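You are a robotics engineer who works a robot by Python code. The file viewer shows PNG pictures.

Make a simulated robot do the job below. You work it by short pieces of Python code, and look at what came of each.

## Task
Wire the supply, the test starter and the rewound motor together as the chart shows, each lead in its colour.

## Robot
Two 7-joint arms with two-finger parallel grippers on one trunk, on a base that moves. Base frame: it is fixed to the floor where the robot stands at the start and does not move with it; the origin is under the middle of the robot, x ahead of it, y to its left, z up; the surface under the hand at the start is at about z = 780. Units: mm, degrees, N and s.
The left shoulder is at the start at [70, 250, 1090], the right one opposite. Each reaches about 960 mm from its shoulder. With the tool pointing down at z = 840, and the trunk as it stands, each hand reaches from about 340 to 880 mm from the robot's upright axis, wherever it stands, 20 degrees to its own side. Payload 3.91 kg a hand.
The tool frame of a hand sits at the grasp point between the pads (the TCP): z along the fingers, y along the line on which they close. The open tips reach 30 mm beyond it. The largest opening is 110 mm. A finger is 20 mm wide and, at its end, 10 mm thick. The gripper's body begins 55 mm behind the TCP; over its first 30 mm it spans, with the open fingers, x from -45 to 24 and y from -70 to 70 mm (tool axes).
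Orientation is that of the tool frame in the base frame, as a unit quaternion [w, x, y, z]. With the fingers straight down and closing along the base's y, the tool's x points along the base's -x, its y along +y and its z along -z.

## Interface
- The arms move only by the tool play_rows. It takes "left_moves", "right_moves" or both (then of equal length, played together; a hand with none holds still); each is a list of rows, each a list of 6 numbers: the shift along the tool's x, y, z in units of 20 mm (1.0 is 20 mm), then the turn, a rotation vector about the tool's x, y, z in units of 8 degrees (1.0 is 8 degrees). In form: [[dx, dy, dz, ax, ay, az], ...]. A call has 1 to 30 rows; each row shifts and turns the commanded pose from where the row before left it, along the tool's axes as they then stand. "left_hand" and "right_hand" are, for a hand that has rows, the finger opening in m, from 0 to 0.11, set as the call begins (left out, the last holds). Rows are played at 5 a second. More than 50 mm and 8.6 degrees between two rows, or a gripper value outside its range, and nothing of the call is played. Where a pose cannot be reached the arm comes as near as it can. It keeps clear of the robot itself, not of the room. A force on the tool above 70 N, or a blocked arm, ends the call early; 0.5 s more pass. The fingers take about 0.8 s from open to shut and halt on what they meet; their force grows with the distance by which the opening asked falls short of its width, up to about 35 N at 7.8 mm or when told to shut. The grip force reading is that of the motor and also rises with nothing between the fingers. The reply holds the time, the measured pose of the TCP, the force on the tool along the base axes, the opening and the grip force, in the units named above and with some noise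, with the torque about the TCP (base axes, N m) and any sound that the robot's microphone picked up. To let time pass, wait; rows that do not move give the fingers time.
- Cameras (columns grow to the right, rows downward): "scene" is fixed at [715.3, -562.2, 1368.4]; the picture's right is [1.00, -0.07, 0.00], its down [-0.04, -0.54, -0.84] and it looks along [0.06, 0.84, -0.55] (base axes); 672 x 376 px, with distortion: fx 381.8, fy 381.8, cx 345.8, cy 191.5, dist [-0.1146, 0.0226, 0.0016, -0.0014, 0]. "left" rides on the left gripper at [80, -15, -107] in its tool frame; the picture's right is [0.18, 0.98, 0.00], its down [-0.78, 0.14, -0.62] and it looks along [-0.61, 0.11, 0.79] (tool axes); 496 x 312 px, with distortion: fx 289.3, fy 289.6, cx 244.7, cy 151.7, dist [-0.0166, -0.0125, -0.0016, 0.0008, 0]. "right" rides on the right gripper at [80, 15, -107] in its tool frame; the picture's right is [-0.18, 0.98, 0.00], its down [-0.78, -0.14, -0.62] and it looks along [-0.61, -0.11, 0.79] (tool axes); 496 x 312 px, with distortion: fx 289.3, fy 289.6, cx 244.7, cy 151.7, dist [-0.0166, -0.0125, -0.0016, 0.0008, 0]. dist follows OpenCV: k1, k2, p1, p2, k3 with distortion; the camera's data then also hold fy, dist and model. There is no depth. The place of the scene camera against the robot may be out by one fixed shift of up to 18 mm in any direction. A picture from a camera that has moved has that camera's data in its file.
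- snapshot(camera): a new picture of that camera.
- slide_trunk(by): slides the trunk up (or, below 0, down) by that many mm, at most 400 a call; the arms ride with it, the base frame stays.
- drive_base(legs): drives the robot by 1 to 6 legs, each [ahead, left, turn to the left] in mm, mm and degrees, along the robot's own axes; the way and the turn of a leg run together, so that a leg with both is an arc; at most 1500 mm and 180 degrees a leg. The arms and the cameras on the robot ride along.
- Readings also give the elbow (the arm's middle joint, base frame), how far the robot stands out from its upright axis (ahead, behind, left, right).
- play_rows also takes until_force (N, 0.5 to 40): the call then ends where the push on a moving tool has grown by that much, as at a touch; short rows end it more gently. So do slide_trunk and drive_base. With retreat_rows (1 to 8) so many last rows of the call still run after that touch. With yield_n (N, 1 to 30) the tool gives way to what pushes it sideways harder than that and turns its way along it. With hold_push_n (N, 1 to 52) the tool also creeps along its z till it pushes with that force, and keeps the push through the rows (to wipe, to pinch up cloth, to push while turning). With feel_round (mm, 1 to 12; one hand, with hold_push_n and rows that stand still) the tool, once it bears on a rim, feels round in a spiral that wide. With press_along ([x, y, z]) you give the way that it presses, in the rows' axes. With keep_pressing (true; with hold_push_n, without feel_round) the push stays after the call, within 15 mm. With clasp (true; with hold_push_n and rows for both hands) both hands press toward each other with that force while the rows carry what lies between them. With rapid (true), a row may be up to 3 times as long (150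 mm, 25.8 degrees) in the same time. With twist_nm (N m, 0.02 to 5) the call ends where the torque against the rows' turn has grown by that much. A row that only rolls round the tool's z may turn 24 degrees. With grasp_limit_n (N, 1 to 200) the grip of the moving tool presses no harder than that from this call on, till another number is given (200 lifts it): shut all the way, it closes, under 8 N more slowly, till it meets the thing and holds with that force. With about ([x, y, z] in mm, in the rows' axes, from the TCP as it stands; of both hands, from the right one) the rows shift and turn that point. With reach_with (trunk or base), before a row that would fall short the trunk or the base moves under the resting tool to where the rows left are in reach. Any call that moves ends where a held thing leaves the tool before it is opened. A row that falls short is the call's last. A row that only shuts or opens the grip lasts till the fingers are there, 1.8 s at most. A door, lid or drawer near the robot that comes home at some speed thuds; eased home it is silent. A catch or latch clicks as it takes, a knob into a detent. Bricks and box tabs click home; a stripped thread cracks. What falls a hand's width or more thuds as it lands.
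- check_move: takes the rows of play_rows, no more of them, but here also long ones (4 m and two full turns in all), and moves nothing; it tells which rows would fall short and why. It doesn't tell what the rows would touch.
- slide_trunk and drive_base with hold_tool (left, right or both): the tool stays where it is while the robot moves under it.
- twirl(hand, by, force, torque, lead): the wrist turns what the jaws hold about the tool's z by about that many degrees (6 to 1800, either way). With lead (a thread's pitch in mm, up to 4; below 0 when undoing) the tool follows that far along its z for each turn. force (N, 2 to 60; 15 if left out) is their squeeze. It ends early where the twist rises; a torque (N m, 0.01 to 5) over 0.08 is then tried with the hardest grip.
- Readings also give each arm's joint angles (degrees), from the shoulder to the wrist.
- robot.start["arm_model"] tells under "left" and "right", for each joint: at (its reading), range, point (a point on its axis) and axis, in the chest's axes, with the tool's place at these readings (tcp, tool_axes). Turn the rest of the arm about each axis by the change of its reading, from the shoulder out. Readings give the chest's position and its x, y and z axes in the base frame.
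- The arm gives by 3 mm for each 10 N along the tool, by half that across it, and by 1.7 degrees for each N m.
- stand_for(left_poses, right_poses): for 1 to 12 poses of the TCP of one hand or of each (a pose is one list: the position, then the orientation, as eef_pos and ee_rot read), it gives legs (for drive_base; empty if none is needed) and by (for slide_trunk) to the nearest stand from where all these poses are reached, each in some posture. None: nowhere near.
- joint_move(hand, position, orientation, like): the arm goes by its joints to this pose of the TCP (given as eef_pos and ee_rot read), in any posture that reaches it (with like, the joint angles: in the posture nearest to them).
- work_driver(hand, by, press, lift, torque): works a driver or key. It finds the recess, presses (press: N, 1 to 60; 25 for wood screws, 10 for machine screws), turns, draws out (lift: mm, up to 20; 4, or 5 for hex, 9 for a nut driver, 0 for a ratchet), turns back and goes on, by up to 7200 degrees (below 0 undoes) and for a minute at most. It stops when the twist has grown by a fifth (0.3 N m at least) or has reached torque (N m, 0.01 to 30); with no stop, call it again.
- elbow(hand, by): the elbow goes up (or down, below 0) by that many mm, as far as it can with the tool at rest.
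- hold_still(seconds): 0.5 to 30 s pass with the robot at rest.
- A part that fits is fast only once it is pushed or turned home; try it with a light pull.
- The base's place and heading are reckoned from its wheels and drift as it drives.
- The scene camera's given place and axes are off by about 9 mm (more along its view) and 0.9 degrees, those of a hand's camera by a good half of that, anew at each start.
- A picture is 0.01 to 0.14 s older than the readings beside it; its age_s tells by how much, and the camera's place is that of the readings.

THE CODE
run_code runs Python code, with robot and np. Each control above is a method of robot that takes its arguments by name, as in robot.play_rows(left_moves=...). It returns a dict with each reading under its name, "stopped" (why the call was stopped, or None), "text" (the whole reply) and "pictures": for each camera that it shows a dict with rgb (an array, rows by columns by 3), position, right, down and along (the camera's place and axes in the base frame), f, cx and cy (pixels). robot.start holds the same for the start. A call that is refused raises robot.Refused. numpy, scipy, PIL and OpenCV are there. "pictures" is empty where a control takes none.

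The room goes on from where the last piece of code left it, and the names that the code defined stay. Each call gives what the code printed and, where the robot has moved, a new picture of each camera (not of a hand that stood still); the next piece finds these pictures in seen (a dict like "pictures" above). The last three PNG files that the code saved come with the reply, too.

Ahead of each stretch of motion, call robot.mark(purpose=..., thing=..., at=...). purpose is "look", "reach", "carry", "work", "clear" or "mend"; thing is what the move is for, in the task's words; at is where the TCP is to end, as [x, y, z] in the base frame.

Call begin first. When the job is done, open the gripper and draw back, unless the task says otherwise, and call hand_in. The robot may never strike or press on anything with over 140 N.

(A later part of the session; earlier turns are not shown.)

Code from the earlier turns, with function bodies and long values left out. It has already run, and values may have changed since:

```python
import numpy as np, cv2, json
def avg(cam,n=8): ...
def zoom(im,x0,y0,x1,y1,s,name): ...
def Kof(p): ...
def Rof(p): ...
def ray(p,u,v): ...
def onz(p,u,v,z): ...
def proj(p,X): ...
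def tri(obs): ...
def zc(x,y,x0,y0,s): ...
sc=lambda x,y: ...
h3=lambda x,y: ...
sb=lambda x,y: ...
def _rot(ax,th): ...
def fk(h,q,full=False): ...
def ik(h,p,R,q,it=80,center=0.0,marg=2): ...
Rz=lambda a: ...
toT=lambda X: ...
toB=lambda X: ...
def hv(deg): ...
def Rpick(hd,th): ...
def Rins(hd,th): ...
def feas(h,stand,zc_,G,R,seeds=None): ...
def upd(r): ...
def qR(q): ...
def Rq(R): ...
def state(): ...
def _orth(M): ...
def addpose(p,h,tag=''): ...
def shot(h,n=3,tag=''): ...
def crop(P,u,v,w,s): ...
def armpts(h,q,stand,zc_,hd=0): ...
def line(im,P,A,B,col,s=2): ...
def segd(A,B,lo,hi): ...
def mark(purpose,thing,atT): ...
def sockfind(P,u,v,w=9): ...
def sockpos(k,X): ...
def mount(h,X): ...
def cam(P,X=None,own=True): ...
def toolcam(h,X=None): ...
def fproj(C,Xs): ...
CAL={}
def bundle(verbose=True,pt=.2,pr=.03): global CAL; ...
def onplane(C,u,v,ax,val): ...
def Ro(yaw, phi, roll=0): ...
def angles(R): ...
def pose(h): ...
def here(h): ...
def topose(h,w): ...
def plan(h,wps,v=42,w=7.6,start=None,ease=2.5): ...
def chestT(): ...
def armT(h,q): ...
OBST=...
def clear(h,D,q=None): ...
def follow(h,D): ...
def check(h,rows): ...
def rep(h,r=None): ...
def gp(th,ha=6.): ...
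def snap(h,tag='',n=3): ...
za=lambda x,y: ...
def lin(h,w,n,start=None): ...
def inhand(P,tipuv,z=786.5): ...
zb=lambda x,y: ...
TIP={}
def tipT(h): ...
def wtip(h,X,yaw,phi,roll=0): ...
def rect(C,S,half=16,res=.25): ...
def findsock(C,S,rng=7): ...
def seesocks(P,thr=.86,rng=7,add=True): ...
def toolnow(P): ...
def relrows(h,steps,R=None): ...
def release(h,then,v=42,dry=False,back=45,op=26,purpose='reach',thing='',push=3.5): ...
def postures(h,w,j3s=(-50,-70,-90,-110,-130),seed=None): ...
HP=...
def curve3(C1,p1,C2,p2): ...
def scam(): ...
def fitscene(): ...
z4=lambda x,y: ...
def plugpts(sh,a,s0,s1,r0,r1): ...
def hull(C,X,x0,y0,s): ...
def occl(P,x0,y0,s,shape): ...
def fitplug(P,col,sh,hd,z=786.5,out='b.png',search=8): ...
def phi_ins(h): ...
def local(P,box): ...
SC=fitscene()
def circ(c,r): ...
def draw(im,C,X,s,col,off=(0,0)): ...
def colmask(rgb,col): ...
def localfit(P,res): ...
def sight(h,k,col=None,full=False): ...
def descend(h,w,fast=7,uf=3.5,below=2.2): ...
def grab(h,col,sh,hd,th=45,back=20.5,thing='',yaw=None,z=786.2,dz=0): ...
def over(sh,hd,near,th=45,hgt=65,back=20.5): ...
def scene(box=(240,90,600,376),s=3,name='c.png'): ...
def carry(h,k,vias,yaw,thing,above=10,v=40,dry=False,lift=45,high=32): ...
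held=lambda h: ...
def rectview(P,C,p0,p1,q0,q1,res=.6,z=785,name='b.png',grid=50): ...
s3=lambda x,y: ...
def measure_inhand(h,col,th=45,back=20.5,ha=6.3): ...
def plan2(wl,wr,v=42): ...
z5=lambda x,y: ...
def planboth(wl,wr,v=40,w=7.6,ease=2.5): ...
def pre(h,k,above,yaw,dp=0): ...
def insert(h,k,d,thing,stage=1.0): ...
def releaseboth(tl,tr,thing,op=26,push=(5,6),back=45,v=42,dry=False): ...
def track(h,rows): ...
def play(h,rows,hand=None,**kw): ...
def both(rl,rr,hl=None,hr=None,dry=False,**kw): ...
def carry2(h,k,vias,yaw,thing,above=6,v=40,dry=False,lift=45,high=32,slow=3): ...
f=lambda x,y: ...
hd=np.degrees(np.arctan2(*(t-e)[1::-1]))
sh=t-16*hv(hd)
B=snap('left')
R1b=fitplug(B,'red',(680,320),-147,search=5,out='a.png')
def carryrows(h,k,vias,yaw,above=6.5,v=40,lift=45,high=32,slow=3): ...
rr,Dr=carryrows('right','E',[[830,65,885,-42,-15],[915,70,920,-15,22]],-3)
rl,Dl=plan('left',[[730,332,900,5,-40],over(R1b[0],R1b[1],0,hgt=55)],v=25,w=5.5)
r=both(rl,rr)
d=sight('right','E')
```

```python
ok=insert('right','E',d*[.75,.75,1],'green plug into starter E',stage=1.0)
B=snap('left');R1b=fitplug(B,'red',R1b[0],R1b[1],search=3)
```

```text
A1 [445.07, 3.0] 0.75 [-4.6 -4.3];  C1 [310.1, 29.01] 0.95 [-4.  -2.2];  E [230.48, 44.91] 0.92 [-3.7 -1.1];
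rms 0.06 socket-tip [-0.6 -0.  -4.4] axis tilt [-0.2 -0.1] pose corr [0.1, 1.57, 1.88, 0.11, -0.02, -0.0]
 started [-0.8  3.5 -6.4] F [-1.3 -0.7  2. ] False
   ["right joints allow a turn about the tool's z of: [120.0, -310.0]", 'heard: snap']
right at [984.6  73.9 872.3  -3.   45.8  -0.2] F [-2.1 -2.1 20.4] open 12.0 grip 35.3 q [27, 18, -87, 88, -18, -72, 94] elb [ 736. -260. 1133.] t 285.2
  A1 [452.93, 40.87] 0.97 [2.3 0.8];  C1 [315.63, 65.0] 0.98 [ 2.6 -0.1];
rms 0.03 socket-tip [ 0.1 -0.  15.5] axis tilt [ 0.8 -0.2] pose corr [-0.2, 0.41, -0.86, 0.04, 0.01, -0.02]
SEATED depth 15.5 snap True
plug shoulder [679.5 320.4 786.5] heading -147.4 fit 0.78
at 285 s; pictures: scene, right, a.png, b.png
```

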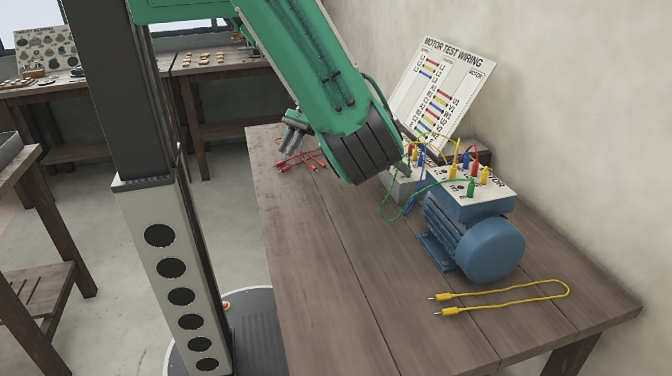

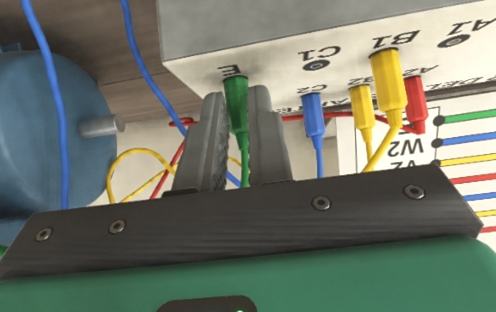

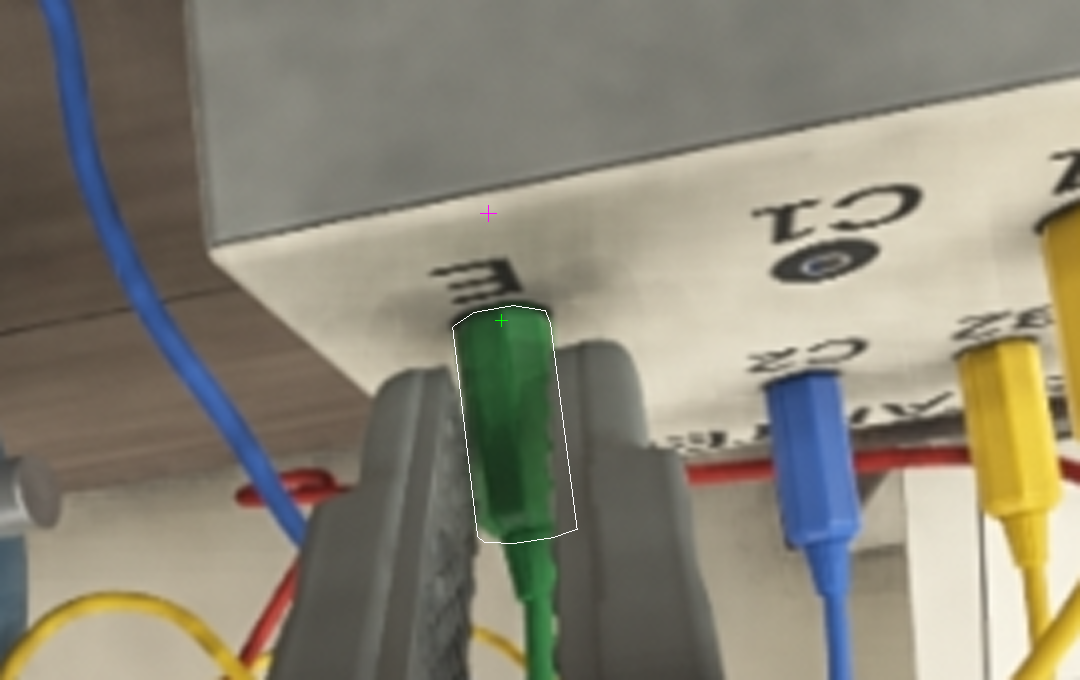

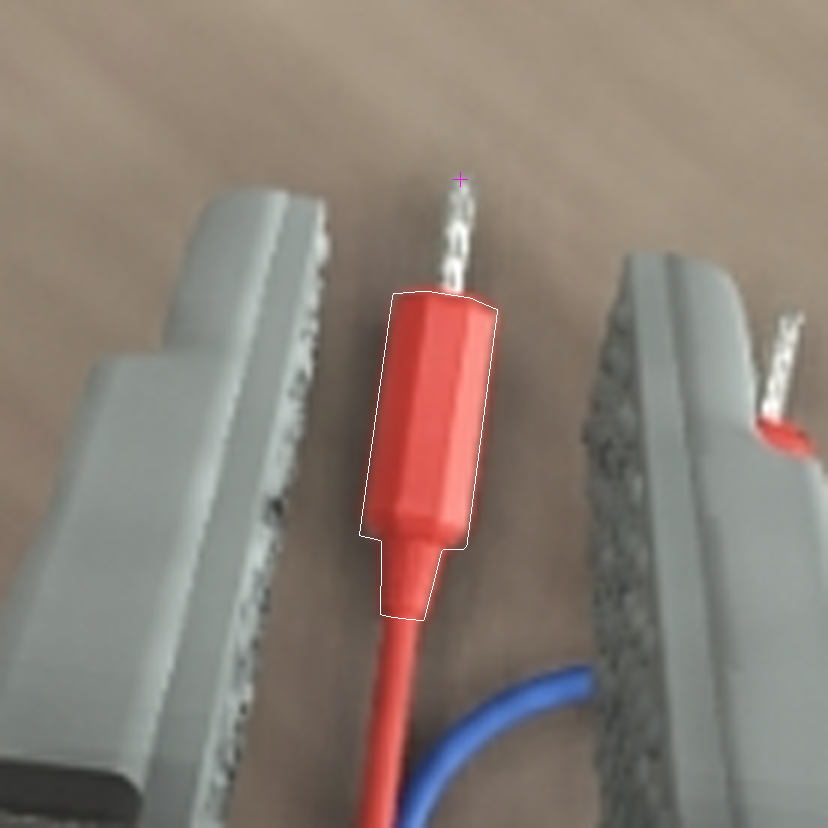

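```python
print(OBST);print(HP.min(0),HP.max(0),len(HP));print(np.unique(HP.round(0),axis=0)[:60].tolist())
S=avg('scene',4);zoom(S['rgb'],410,170,590,330,6,'c.png')
for g in[(892,-278),(888,-313)]:
    pass
```

```text
{'motor': ([953, -217, 780], [1082, -68, 957]), 'motorbody': ([953, -285, 780], [1089, -45, 917]), 'starter': ([949, 44, 780], [1088, 346, 848]), 'supply': ([960, 436, 780], [1066, 577, 840]), 'block': ([1105, 125, 780], [1290, 585, 853]), 'wall': ([1290, -2000, 0], [1500, 2000, 2000]), 'table': ([580, -437, 740], [1290, 724, 780]), 'chart1': ([1108, 135, 860], [1290, 570, 930]), 'chart2': ([1145, 135, 930], [1290, 570, 1000]), 'chart3': ([1185, 135, 1000], [1290, 570, 1110])}
[ -50.  -54. -230.] [100.  54. -55.] 50
[[-50.0, -54.0, -110.0], [-50.0, 0.0, -110.0], [-50.0, 54.0, -110.0], [-45.0, -54.0, -85.0], [-45.0, -54.0, -55.0], [-45.0, 0.0, -230.0], [-45.0, 0.0, -190.0], [-45.0, 0.0, -140.0], [-45.0, 0.0, -85.0], [-45.0, 0.0, -55.0], [-45.0, 54.0, -85.0], [-45.0, 54.0, -55.0], [-32.0, -32.0, -230.0], [-32.0, -32.0, -190.0], [-32.0, -32.0, -140.0], [-32.0, 32.0, -230.0], [-32.0, 32.0, -190.0], [-32.0, 32.0, -140.0], [-0.0, -45.0, -230.0], [-0.0, -45.0, -190.0], [-0.0, -45.0, -140.0], [0.0, 45.0, -230.0], [0.0, 45.0, -190.0], [0.0, 45.0, -140.0], [24.0, -54.0, -85.0], [24.0, -54.0, -55.0], [24.0, 0.0, -85.0], [24.0, 0.0, -55.0], [24.0, 54.0, -85.0], [24.0, 54.0, -55.0], [32.0, -32.0, -230.0], [32.0, -32.0, -190.0], [32.0, -32.0, -140.0], [32.0, 32.0, -230.0], [32.0, 32.0, -190.0], [32.0, 32.0, -140.0], [35.0, -54.0, -110.0], [35.0, 0.0, -110.0], [35.0, 54.0, -110.0], [45.0, 0.0, -230.0], [45.0, 0.0, -190.0], [45.0, 0.0, -140.0], [64.0, -32.0, -131.0], [64.0, -32.0, -91.0], [64.0, 32.0, -131.0], [64.0, 32.0, -91.0], [100.0, -32.0, -131.0], [100.0, -32.0,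 -91.0], [100.0, 32.0, -131.0], [100.0, 32.0, -91.0]]
at 285 s; pictures: c.png
```

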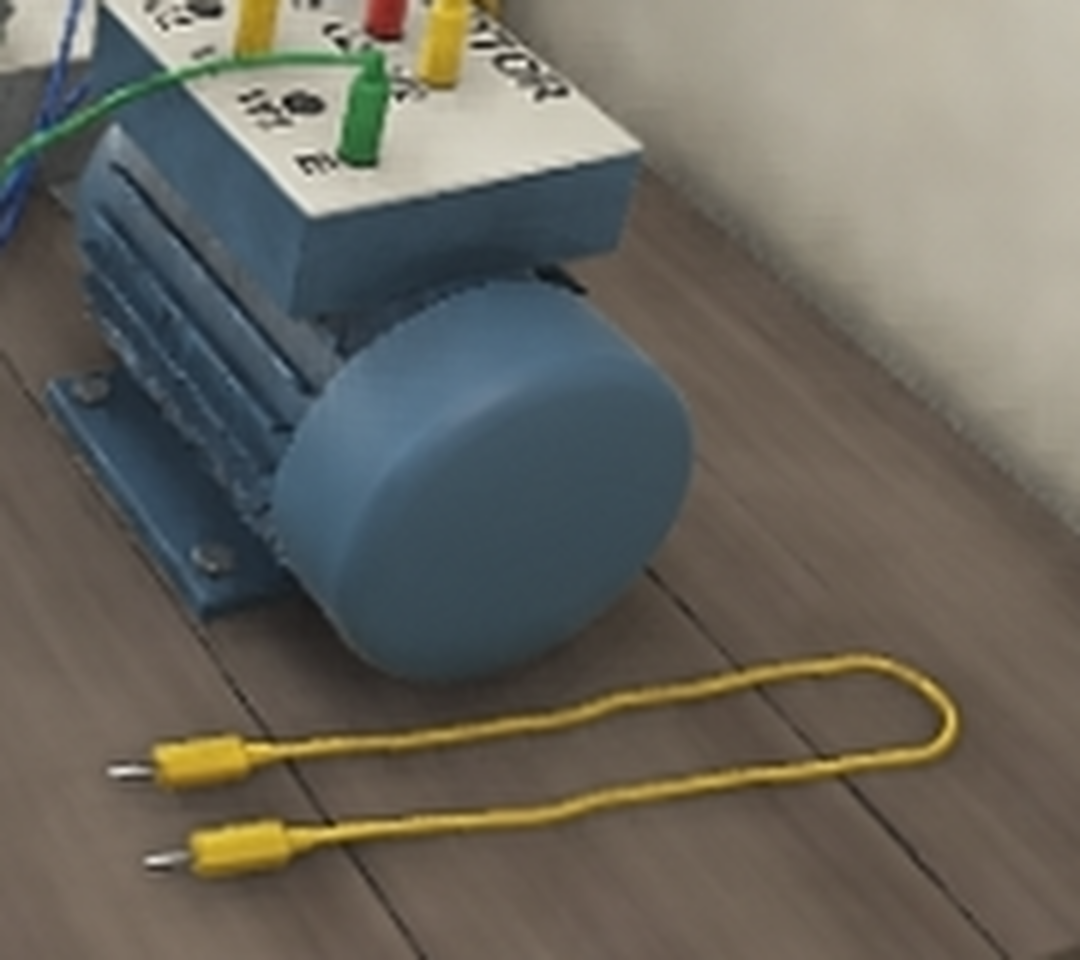

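```python
f=lambda x,y:(410+(x+.5)/6-.5,170+(y+.5)/6-.5)
Y={}
for n,(t,e) in dict(inner=((107,771),(273,753)),outer=((146,861),(315,838))).items():
    t=onz(SC,*f(*t),786.5);e=onz(SC,*f(*e),786.5);h_=np.degrees(np.arctan2(*(t-e)[1::-1]));Y[n]=(t-16*hv(h_),h_);print(n,Y[n],np.linalg.norm(t-e))
def fand(h,w,W=54):
    p,R=topose(h,w);X=np.array([[x,y,z] for x in np.linspace(-48,28,12) for y in(-W,W) for z in np.linspace(-55,-110,8)])@R.T+p
    rr=np.maximum(0,np.hypot(X[:,0]-1021,X[:,2]-849)-66);dq=-283-X[:,1];return np.where(rr>0,np.hypot(rr,np.maximum(dq,0)),dq).min().round(1)
g=Y['outer'][0]-20.5*hv(Y['outer'][1])
for yw in(-8,-20,-25,-30,-35):print(yw,fand('right',np.r_[g[:2],786.2,yw,-45,0]),fand('right',np.r_[g[:2],786.2,yw,-45,0],62))
for w in ([g[0],g[1],850,-28,-45,0],[800,-260,900,-28,-35,0],[760,-150,900,-28,-35,0]):
    st=here('right');rows,D=plan('right',[st+[-32,0,37,0,0,0],[870,40,960,-8,25],[810,-120,950,-18,-12],w]);q=follow('right',D);P_=armT('right',np.array(q[0]))
    print(w,len(rows),clear('right',D),q,P_[3].round(0),fproj(SC,np.array([P_[3],P_[5]])).round(0).tolist())
```

```text
inner (array([ 890.7, -279.6,  786.5]), np.float64(169.7819663608523)) 57.15315147430288
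outer (array([ 885.8, -316.6,  786.5]), np.float64(171.12779574465338)) 56.63835605445442
-8 -10.7 -18.6
-20 -0.9 -10.1
-25 1.9 -5.4
-30 6.6 -0.3
-35 11.6 5.1
[np.float64(906.035875429973), np.float64(-319.79510409770717), 850, -28, -45, 0] 18 {'motor': 14, 'motorbody': 0} ([32.0, 40.0, -56.0, 51.0, 84.0, -97.0, 28.0], np.float64(0.0), 'forearm-motor', 147) [ 731. -400. 1212.] [[403.0, 127.0], [571.0, 226.0]]
[800, -260, 900, -28, -35, 0] 16 {} ([16.0, 57.0, -54.0, 95.0, 82.0, -83.0, 52.0], np.float64(0.0), 'forearm-motor', 163) [ 627. -480. 1256.] [[318.0, 130.0], [480.0, 173.0]]
[760, -150, 900, -28, -35, 0] 15 {} ([14.0, 51.0, -57.0, 104.0, 74.0, -82.0, 67.0], np.float64(0.0), 'forearm-motor', 151) [ 627. -454. 1221.] [[312.0, 158.0], [427.0, 148.0]]
at 285 s; pictures: none, as the robot has not moved
```

```python
then=[[865,55,975,-8,28],[800,-110,965,-20,-10],[830,-285,930,-31,-36],[900,-324,900,-35,-45]]
release('right',then,dry=True,push=5.5)
```

```text
19 {'motorbody': 40} ([27.0, 47.0, -49.0, 63.0, 88.0, -99.0, 38.0], np.float64(0.0), 'forearm-motor', 188) every row is in reach
at 285 s; pictures: scene
```

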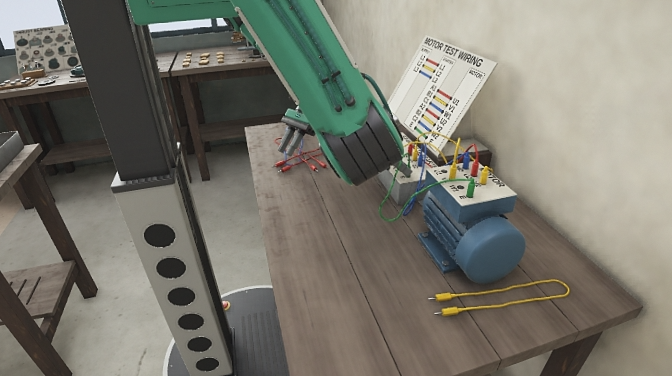

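```python
r=release('right',then,push=5.5,thing=('green plug in starter E','yellow supply lead'))
if not r['stopped']:
    P=grab('left','red',R1b[0],R1b[1],thing='red lead, first plug')
S=scene((240,90,600,376),3)
```

```text
19 {'motorbody': 40} ([27.0, 47.0, -49.0, 63.0, 88.0, -99.0, 38.0], np.float64(0.0), 'forearm-motor', 188) every row is in reach
   ["right joints allow a turn about the tool's z of: [130.0, -210.0]"]
right at [ 903.6 -324.1  892.3  -34.9  -45.7   -0.2] F [-0.3  0.4 -0.5] open 26.0 grip 0.0 q [28, 46, -50, 62, 89, -98, 37] elb [ 700. -434. 1225.] t 290.4
touch [698.9 332.8 786.6  32.5 -45.2  -0.1] [ 0.4 -0.6  0.9]
   ["left joints allow a turn about the tool's z of: [220.0, -120.0]"]
left at [698.6 333.  786.6  32.5 -45.3  -0.1] F [ 0.  -1.3  0.1] open 11.5 grip 35.0 q [11, 45, -67, 85, 84, -68, 56] elb [ 632.  615. 1183.] t 294.6
plug shoulder [681.2 321.6 786.7] heading 212.2 fit 0.88
tip in tool [20.4 -0.1 51.7] nominal [20.2  0.  51.4] axis [0.704, 0.005, 0.71] opening 11.5
at 295 s; pictures: scene, right, left, b.png, c.png
```

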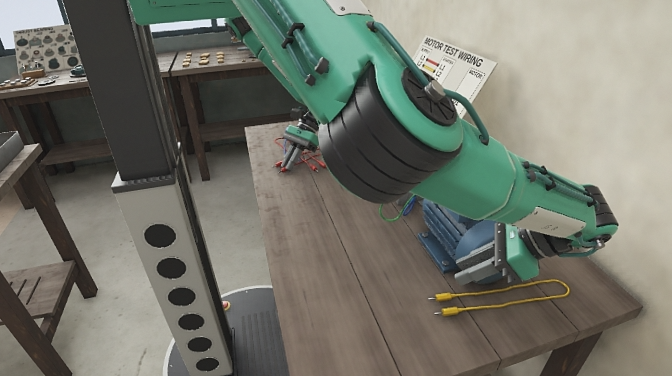

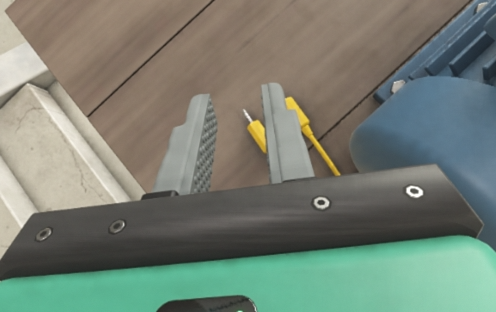

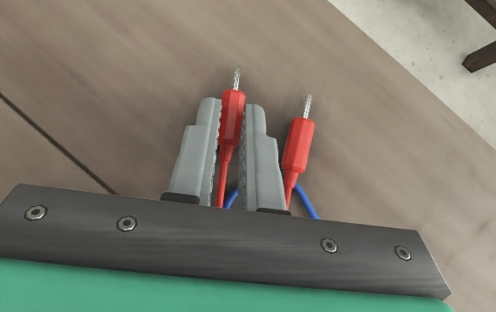

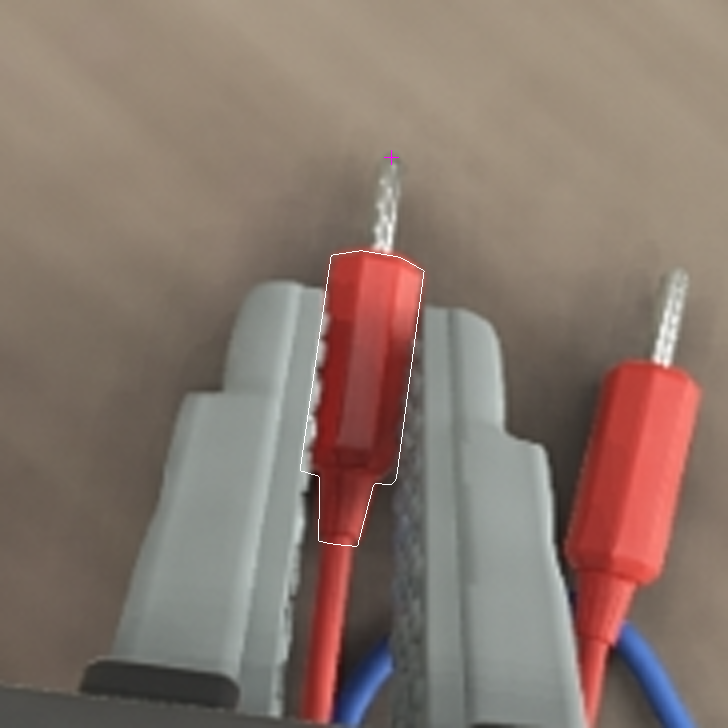

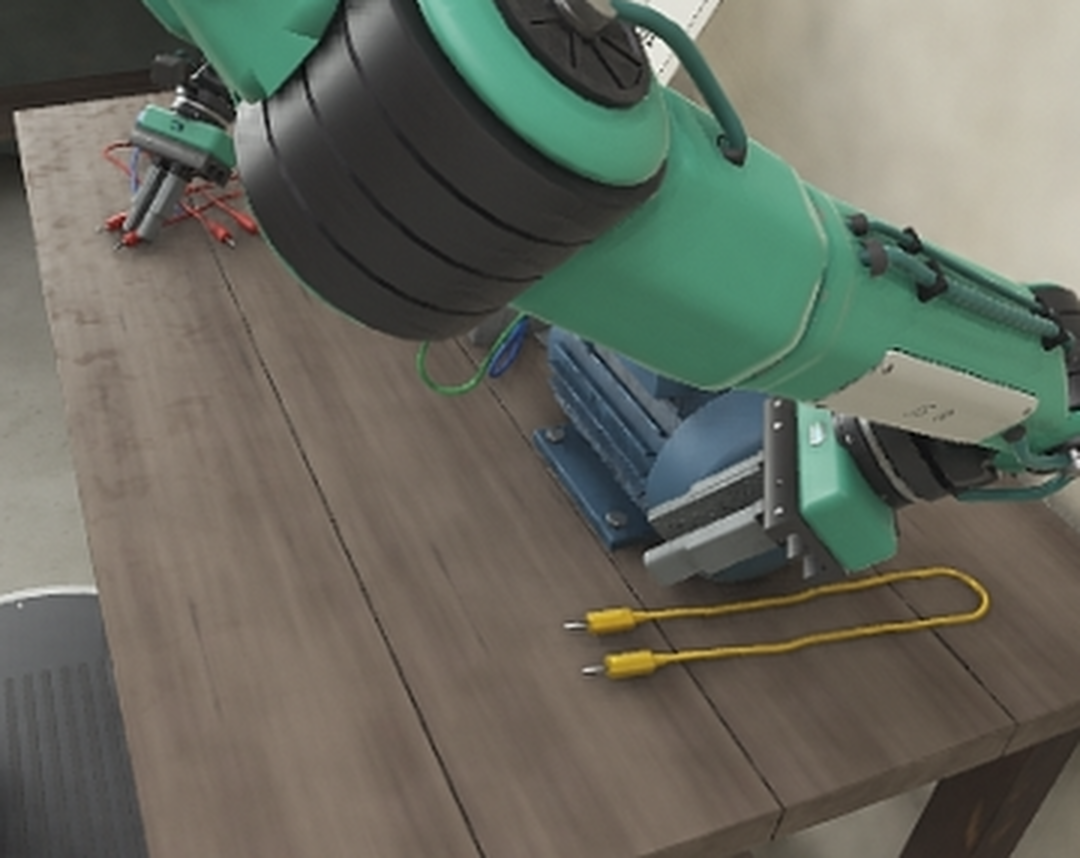

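```python
w=here('left')
rows,D=plan('left',[w+[0,-6,22,0,0,0],[712,260,828,40,-42],[745,170,850,40,-33]],v=24)
print(len(rows),clear('left',D),follow('left',D),check('left',rows))
mark('carry','red lead to starter A1',topose('left',D[-1])[0])
r=play('left',rows);rep('left',r)
S=scene((250,110,400,230),6)
```

```text
11 {'table': 35} ([16.0, 35.0, -70.0, 100.0, 62.0, -69.0, 93.0], np.float64(0.0), 'forearm-motor', 342) every row is in reach
   ["left joints allow a turn about the tool's z of: [280.0, -120.0]"]
left at [743.9 170.4 849.   39.8 -33.2  -0.1] F [ 0.9 -0.7 -0.1] open 11.5 grip 35.1 q [16, 34, -70, 100, 62, -69, 93] elb [ 665.  557. 1148.] t 297.1
at 297 s; pictures: scene, left, c.png
```

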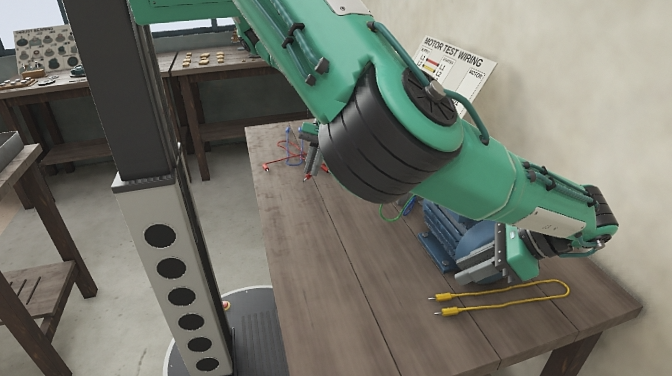

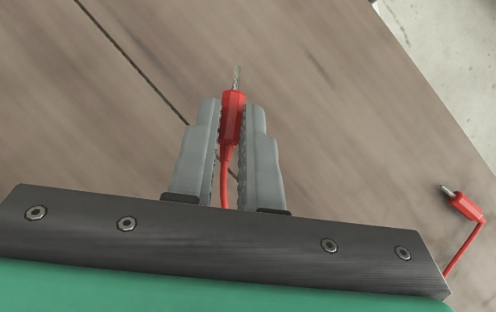

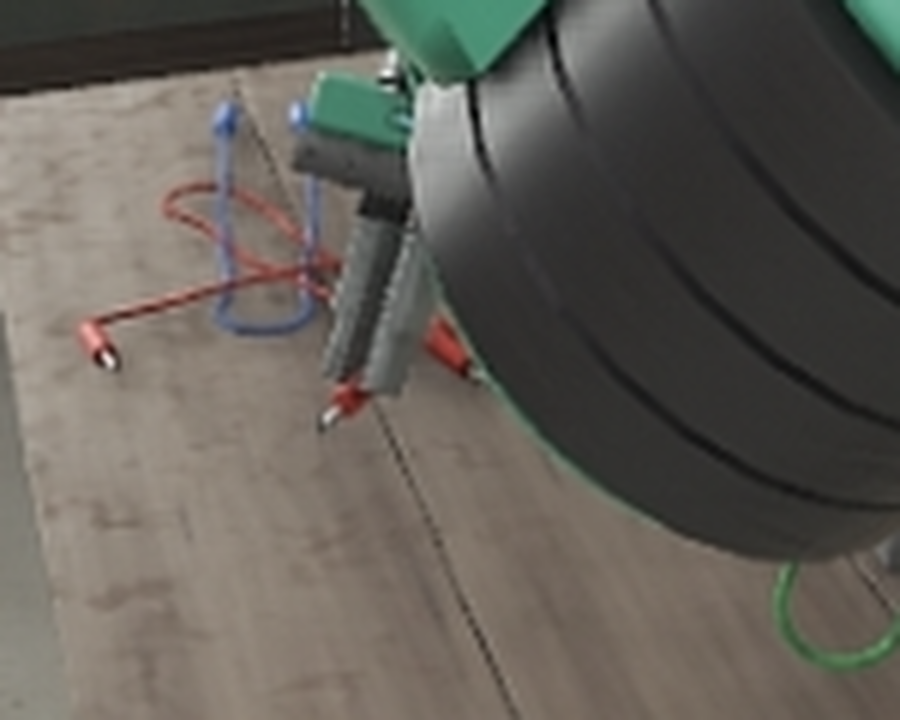

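```python
S2=avg('scene',6);zoom(S2['rgb'],285,140,345,190,16,'c.png')
B=snap('left');R1a=fitplug(B,'red',onz(cam(B),452,196,786.5),-90,search=6)
print(fproj(SC,np.array([[805,298,786.5],[818,290,786.5],[770,290,786.5],[762,322,786.5],[796,335,786.5]])))
```

```text
plug shoulder [631.2 343.  786.5] heading -80.1 fit 0.35
[[322.3 167. ]
 [327.  167.6]
 [311.9 169.8]
 [307.1 165.4]
 [316.8 162. ]]
at 298 s; pictures: c.png, b.png
```

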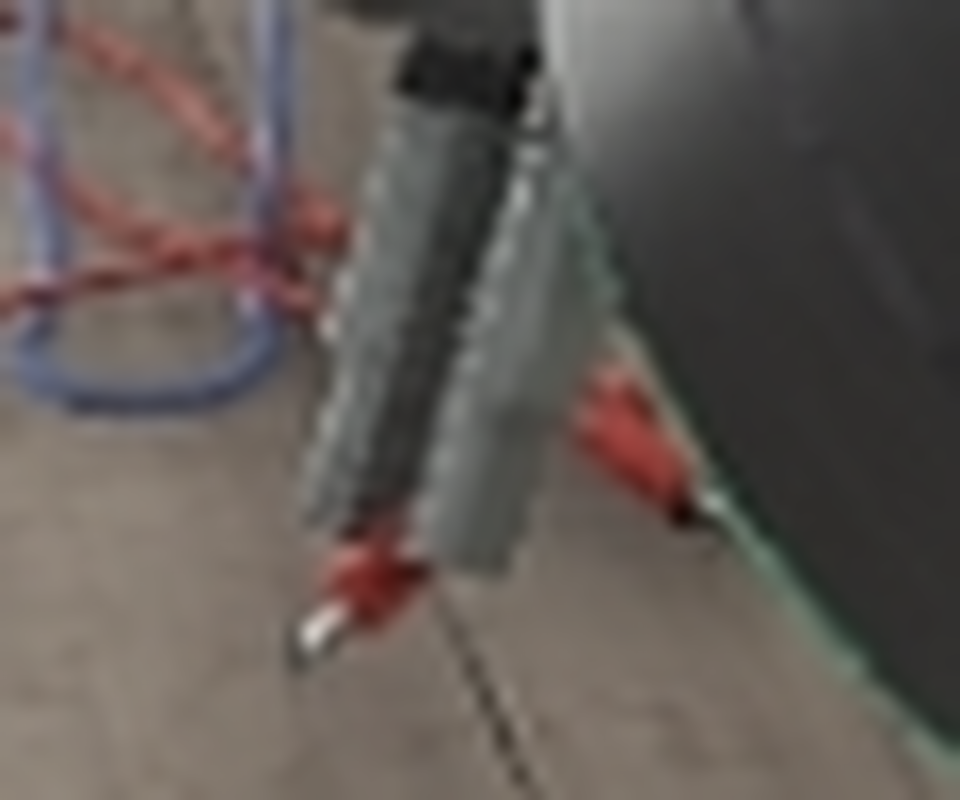

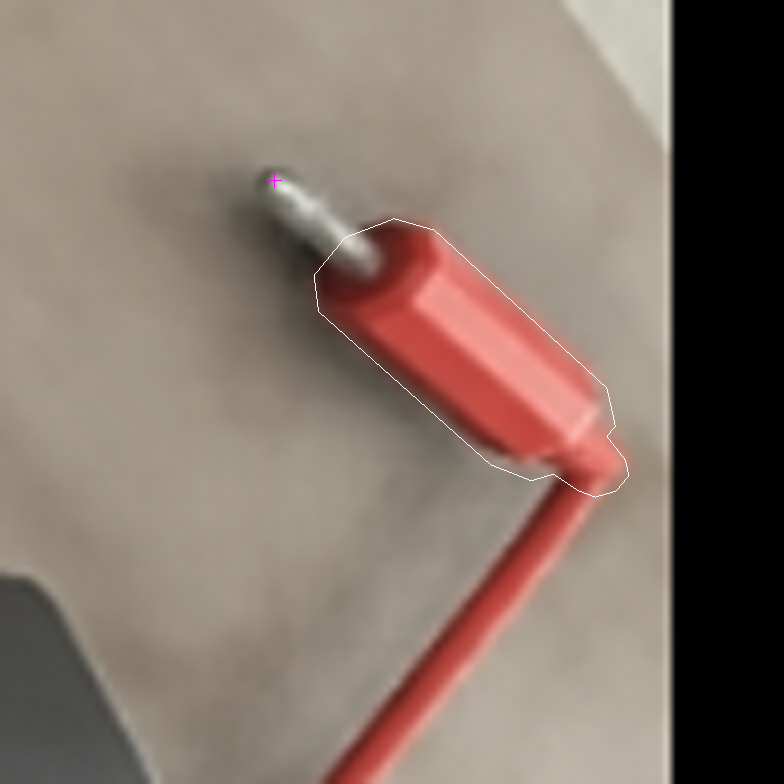

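```python
r=carry2('left','A1',[[830,170,900,24,-3],[915,182,930,8,27]],2,'red lead to starter A1',lift=0,above=6.5)
TIP['left'][1]=-.2
d=sight('left','A1')
S=scene((250,110,400,230),6)
```

```text
18 {} ([35.0, 30.0, -93.0, 100.0, -12.0, -73.0, 99.0], np.float64(0.0), 'forearm-motor', 292) every row is in reach
   ["left joints allow a turn about the tool's z of: [310.0, -140.0]"]
left at [983.7 185.9 893.4   2.2  44.7   0.4] F [-0.   0.3 -1.2] open 11.5 grip 35.3 q [34, 29, -94, 99, -13, -73, 100] elb [ 771.  517. 1174.] t 302.4
  A1 [241.26, 54.13] 0.97 [-2.1  1.1];  C1 [117.13, 30.44] 0.97 [-2.4  1.4];  L1 [440.88, 93.7] 0.97 [-1.5  0.9];  L2 [394.5, 84.28] 0.92 [-1.7  0.8];  L3 [344.71, 74.39] 0.97 [-1.8  0.9];
rms 0.04 socket-tip [ 0.3  1.4 -7.6] axis tilt [-0.   0.3] pose corr [1.36, -1.03, 0.31, -0.09, -0.04, 0.05]
at 304 s; pictures: scene, left, a.png, c.png
```

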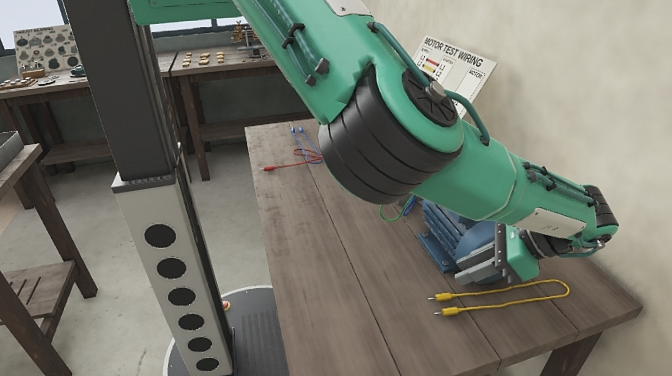

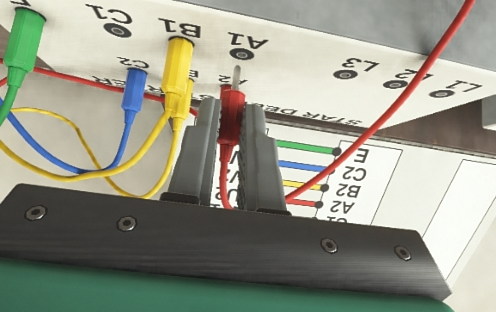

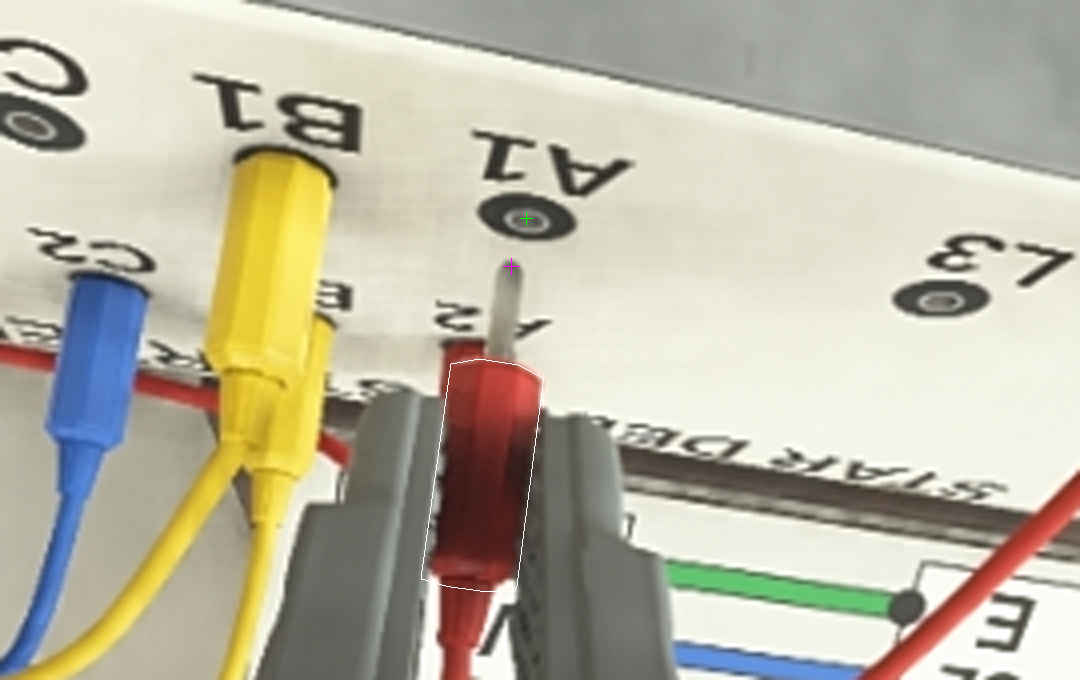

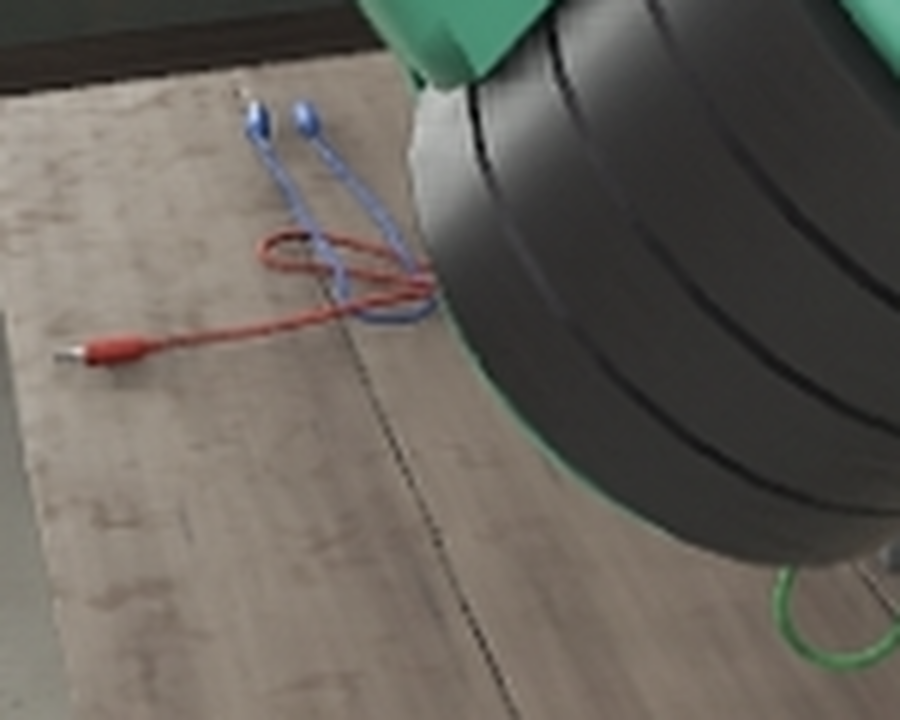

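```python
ok=insert('left','A1',d*[.8,.8,1],'red plug into starter A1',stage=1.5)
```

```text
started [-1.  -0.7 -6.4] F [-2.3  1.7  2.4] False
   ["left joints allow a turn about the tool's z of: [310.0, -140.0]", 'heard: snap']
left at [984.1 186.9 872.    2.5  45.3   0.5] F [-5.7  2.9 19.8] open 11.5 grip 35.5 q [33, 28, -94, 94, -15, -71, 102] elb [ 765.  511. 1167.] t 306.6
  C1 [106.85, 70.61] 0.97 [ 2.3 -0.1];  L1 [438.17, 127.25] 0.8 [2.3 4. ];  L2 [390.11, 119.09] 0.94 [2.7 2.9];  L3 [339.3, 110.35] 0.96 [2.7 2.2];
rms 0.04 socket-tip [ 0.7 -0.  15.2] axis tilt [0.5 0.5] pose corr [0.2, -0.65, -0.89, -0.06, 0.01, -0.05]
SEATED depth 15.2 snap True
at 307 s; pictures: scene, left, a.png
```

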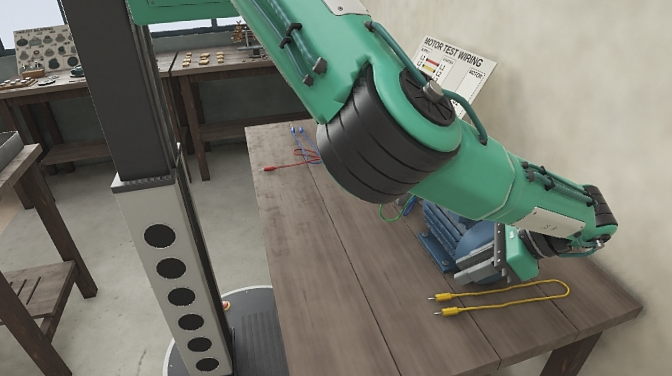

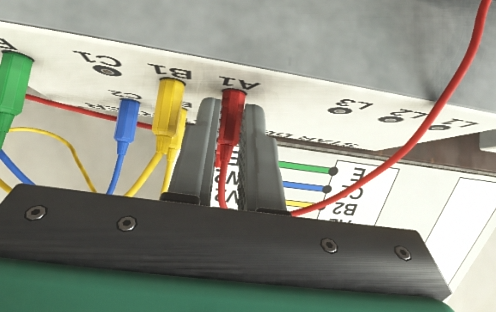

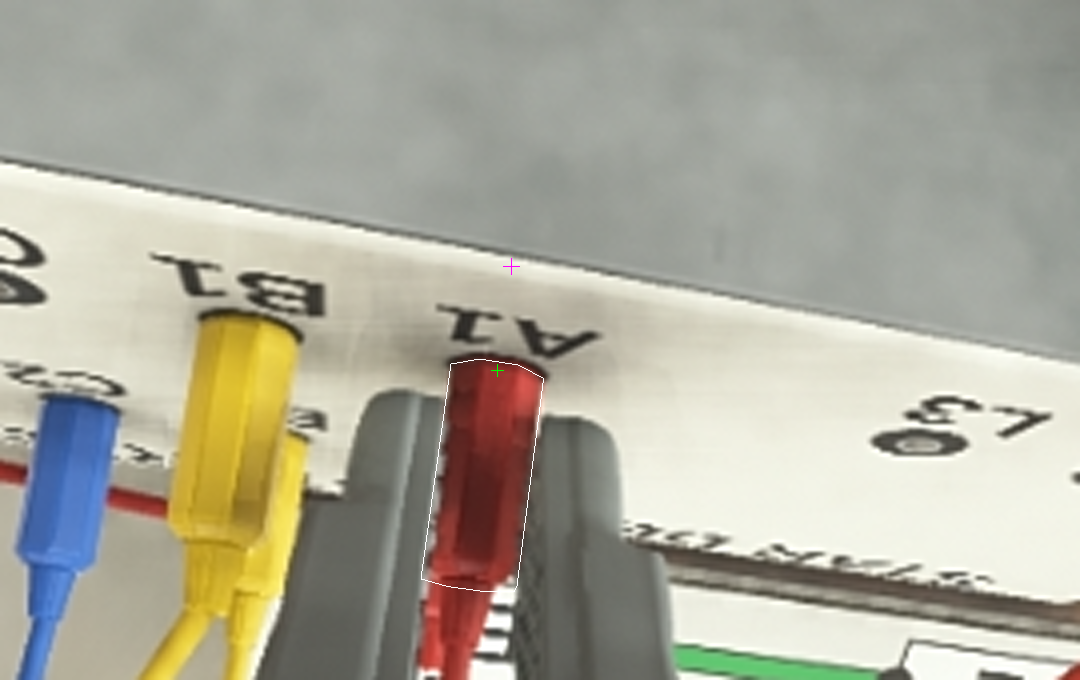

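```python
r=release('left',[[880,235,985,0,18],[815,340,990,0,-20]],push=5.5,op=25,thing=('red plug in starter A1','red lead, second plug'))
B=snap('left');rectview(B,cam(B),660,1020,120,700,.55,name='a.png');
```

```text
13 {} ([43.0, 56.0, -83.0, 119.0, 70.0, -83.0, 64.0], np.float64(0.0), 'forearm-motor', 285) every row is in reach
   ["left joints allow a turn about the tool's z of: [240.0, -110.0]"]
left at [818.6 342.4 982.7  -0.3 -20.6  -0.3] F [0.6 0.9 0.4] open 25.3 grip 0.1 q [43, 56, -84, 118, 69, -82, 63] elb [ 739.  664. 1299.] t 310.5
at 310 s; pictures: scene, left, a.png
```

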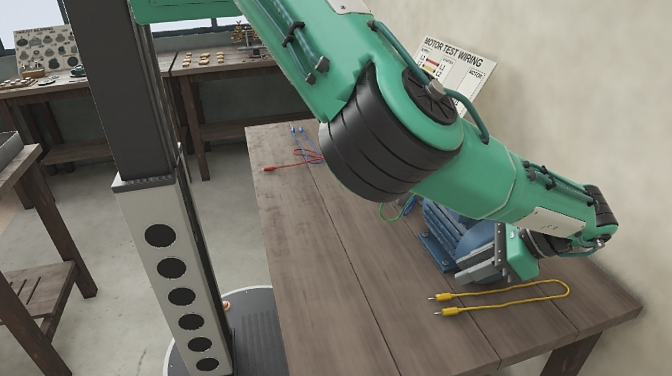

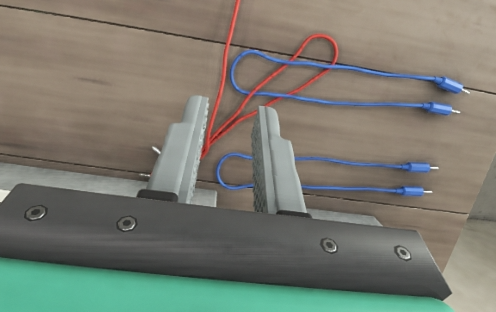

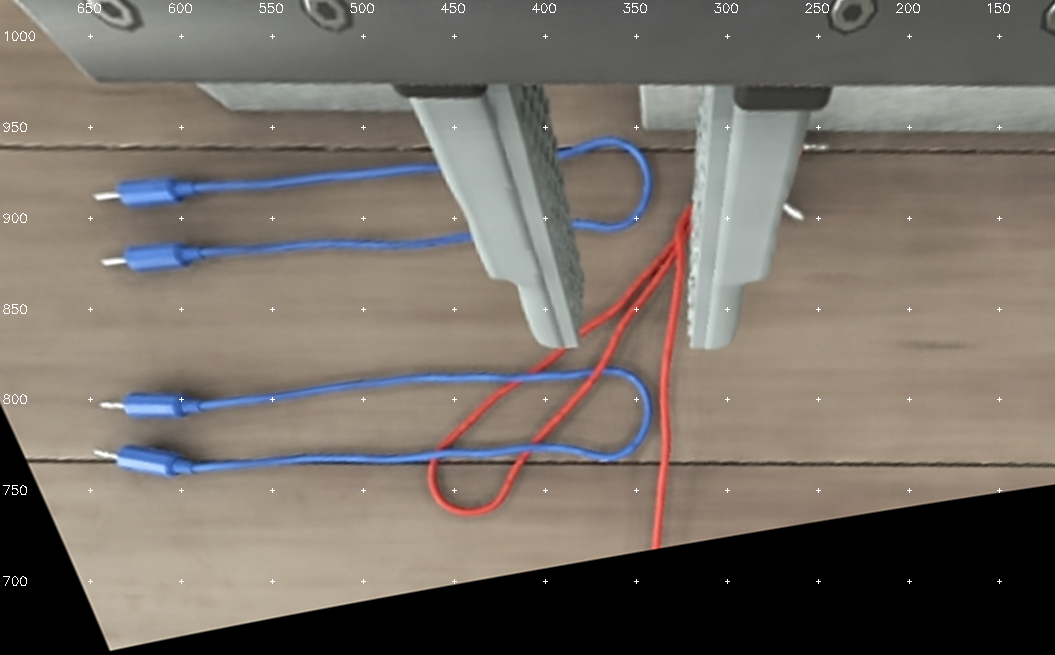

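```python
def vis(h,w,X):
    p,R=topose(h,np.r_[w,np.zeros(6-len(w))]);return fproj(toolcam(h),(np.array(X,float)-p)@R).round(0).astype(int).tolist()
X=[[915,320,790],[938,245,786],[900,258,786],[940,300,800],[986,186,900]]
for w in ([780,420,960,0,-8],[780,400,950,-10,-8],[790,340,950,20,-10],[790,340,950,-20,-10],[790,250,950,0,-10],[790,220,950,0,-12],[790,340,950,0,8],[780,340,930,25,-5]):print(w,vis('left',w,X))
t=onz(SC,250+55/6,110+356/6,786.5);e=onz(SC,250+160/6,110+344/6,786.5);hd=np.degrees(np.arctan2(*(t-e)[1::-1]));sh=t-16*hv(hd);print(sh,hd)
w=over(sh,hd,0,hgt=55);rows,D=plan('left',[[720,340,900,0,-35],w,w-[0,0,55,0,0,0]]);print(w,follow('left',D),check('left',rows))
```

```text
[780, 420, 960, 0, -8] [[136, 155], [78, 160], [85, 135], [118, 173], [-26, 250]]
[780, 400, 950, -10, -8] [[170, 172], [116, 185], [119, 160], [155, 193], [33, 286]]
[790, 340, 950, 20, -10] [[166, 152], [99, 138], [120, 116], [140, 165], [-37, 209]]
[790, 340, 950, -20, -10] [[235, 171], [182, 193], [183, 167], [223, 194], [124, 302]]
[790, 250, 950, 0, -10] [[271, 176], [209, 182], [224, 158], [252, 195], [137, 278]]
[790, 220, 950, 0, -12] [[293, 185], [232, 191], [247, 166], [275, 203], [166, 288]]
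[790, 340, 950, 0, 8] [[206, 115], [147, 118], [156, 96], [188, 133], [69, 210]]
[780, 340, 930, 25, -5] [[152, 147], [82, 127], [105, 107], [124, 159], [-68, 201]]
[630.4 340.1 786.5] 176.28220924575209
[653.9 338.6 841.   -3.7 -45.    0. ] ([27.0, 40.0, -94.0, 88.0, 75.0, -75.0, 48.0], np.float64(0.0), 'forearm-motor', 424) every row is in reach
at 310 s; pictures: scene
```

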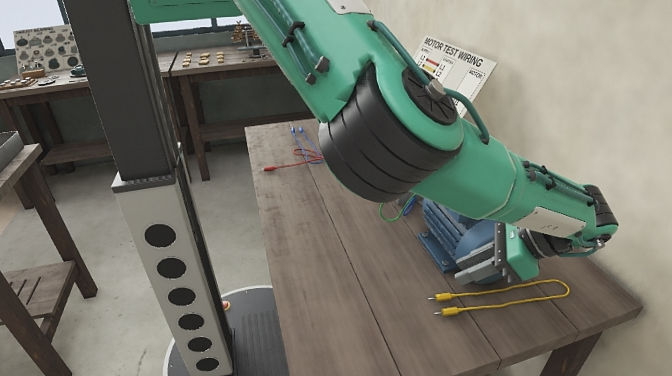

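```python
w=[800,385,915,12,-8];print(vis('left',w,X))
rows,D=plan('left',[w],v=30,w=6);t_=check('left',rows);print(len(rows),follow('left',D),t_)
if 'every row' in t_:
    mark('look','red lead, where it crosses the other',topose('left',D[-1])[0]);r=play('left',rows);rep('left',r)
    B=snap('left');zoom(B['rgb'],0,40,260,220,4,'a.png')
```

```text
[[135, 149], [62, 142], [78, 116], [109, 167], [-88, 237]]
5 ([33.0, 62.0, -86.0, 117.0, 50.0, -66.0, 76.0], np.float64(0.0), 'forearm-motor', 475) every row is in reach
   ["left joints allow a turn about the tool's z of: [270.0, -100.0]"]
left at [801.  385.6 915.5  11.9  -7.9  -0.3] F [-0.6 -0.5 -0.4] open 25.3 grip 0.0 q [32, 62, -86, 117, 50, -66, 76] elb [ 683.  689. 1300.] t 312.0
at 312 s; pictures: scene, left, a.png
```

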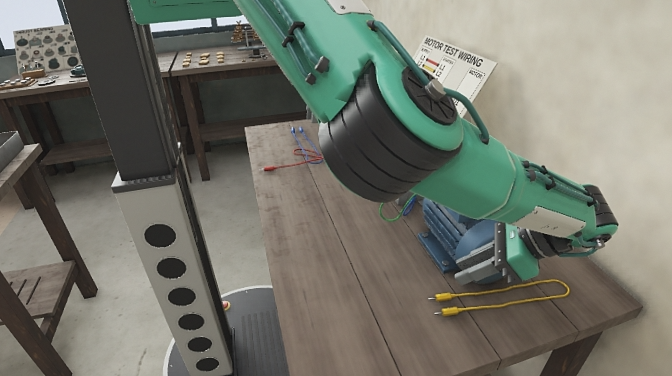

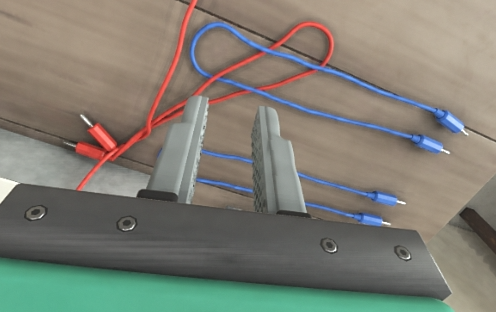

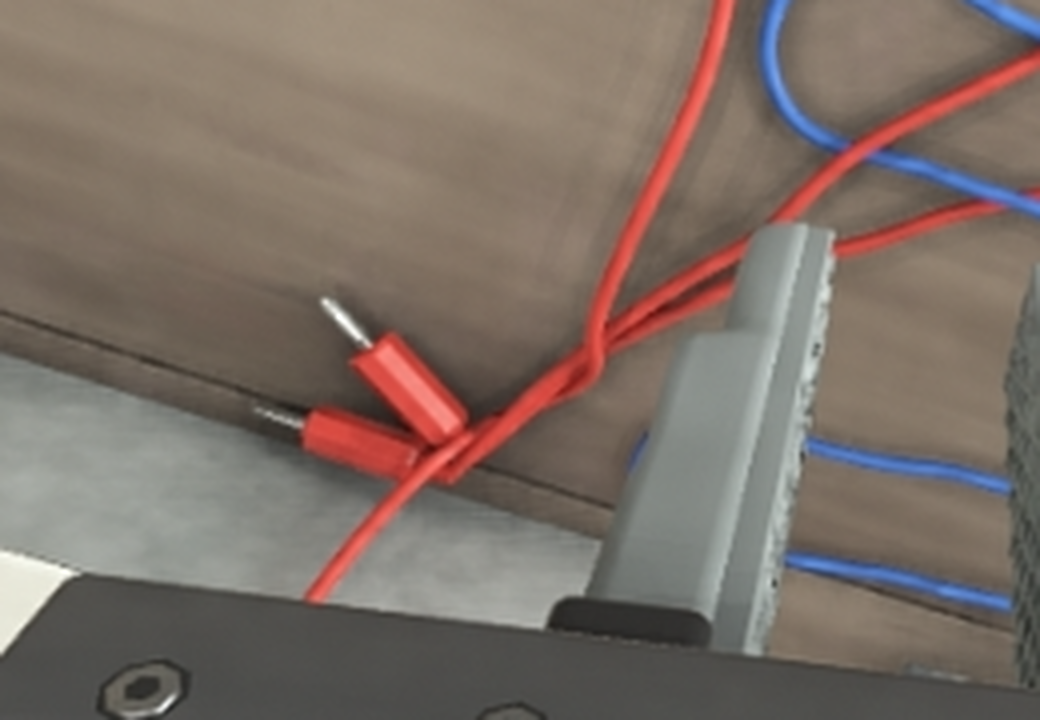

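```python
Bv=avg('left',8);zoom(Bv['rgb'],60,85,200,195,8,'a.png')
rectview(Bv,cam(B),830,990,220,400,.2,z=790,name='b.png',grid=20);
```

```text
at 312 s; pictures: a.png, b.png
```

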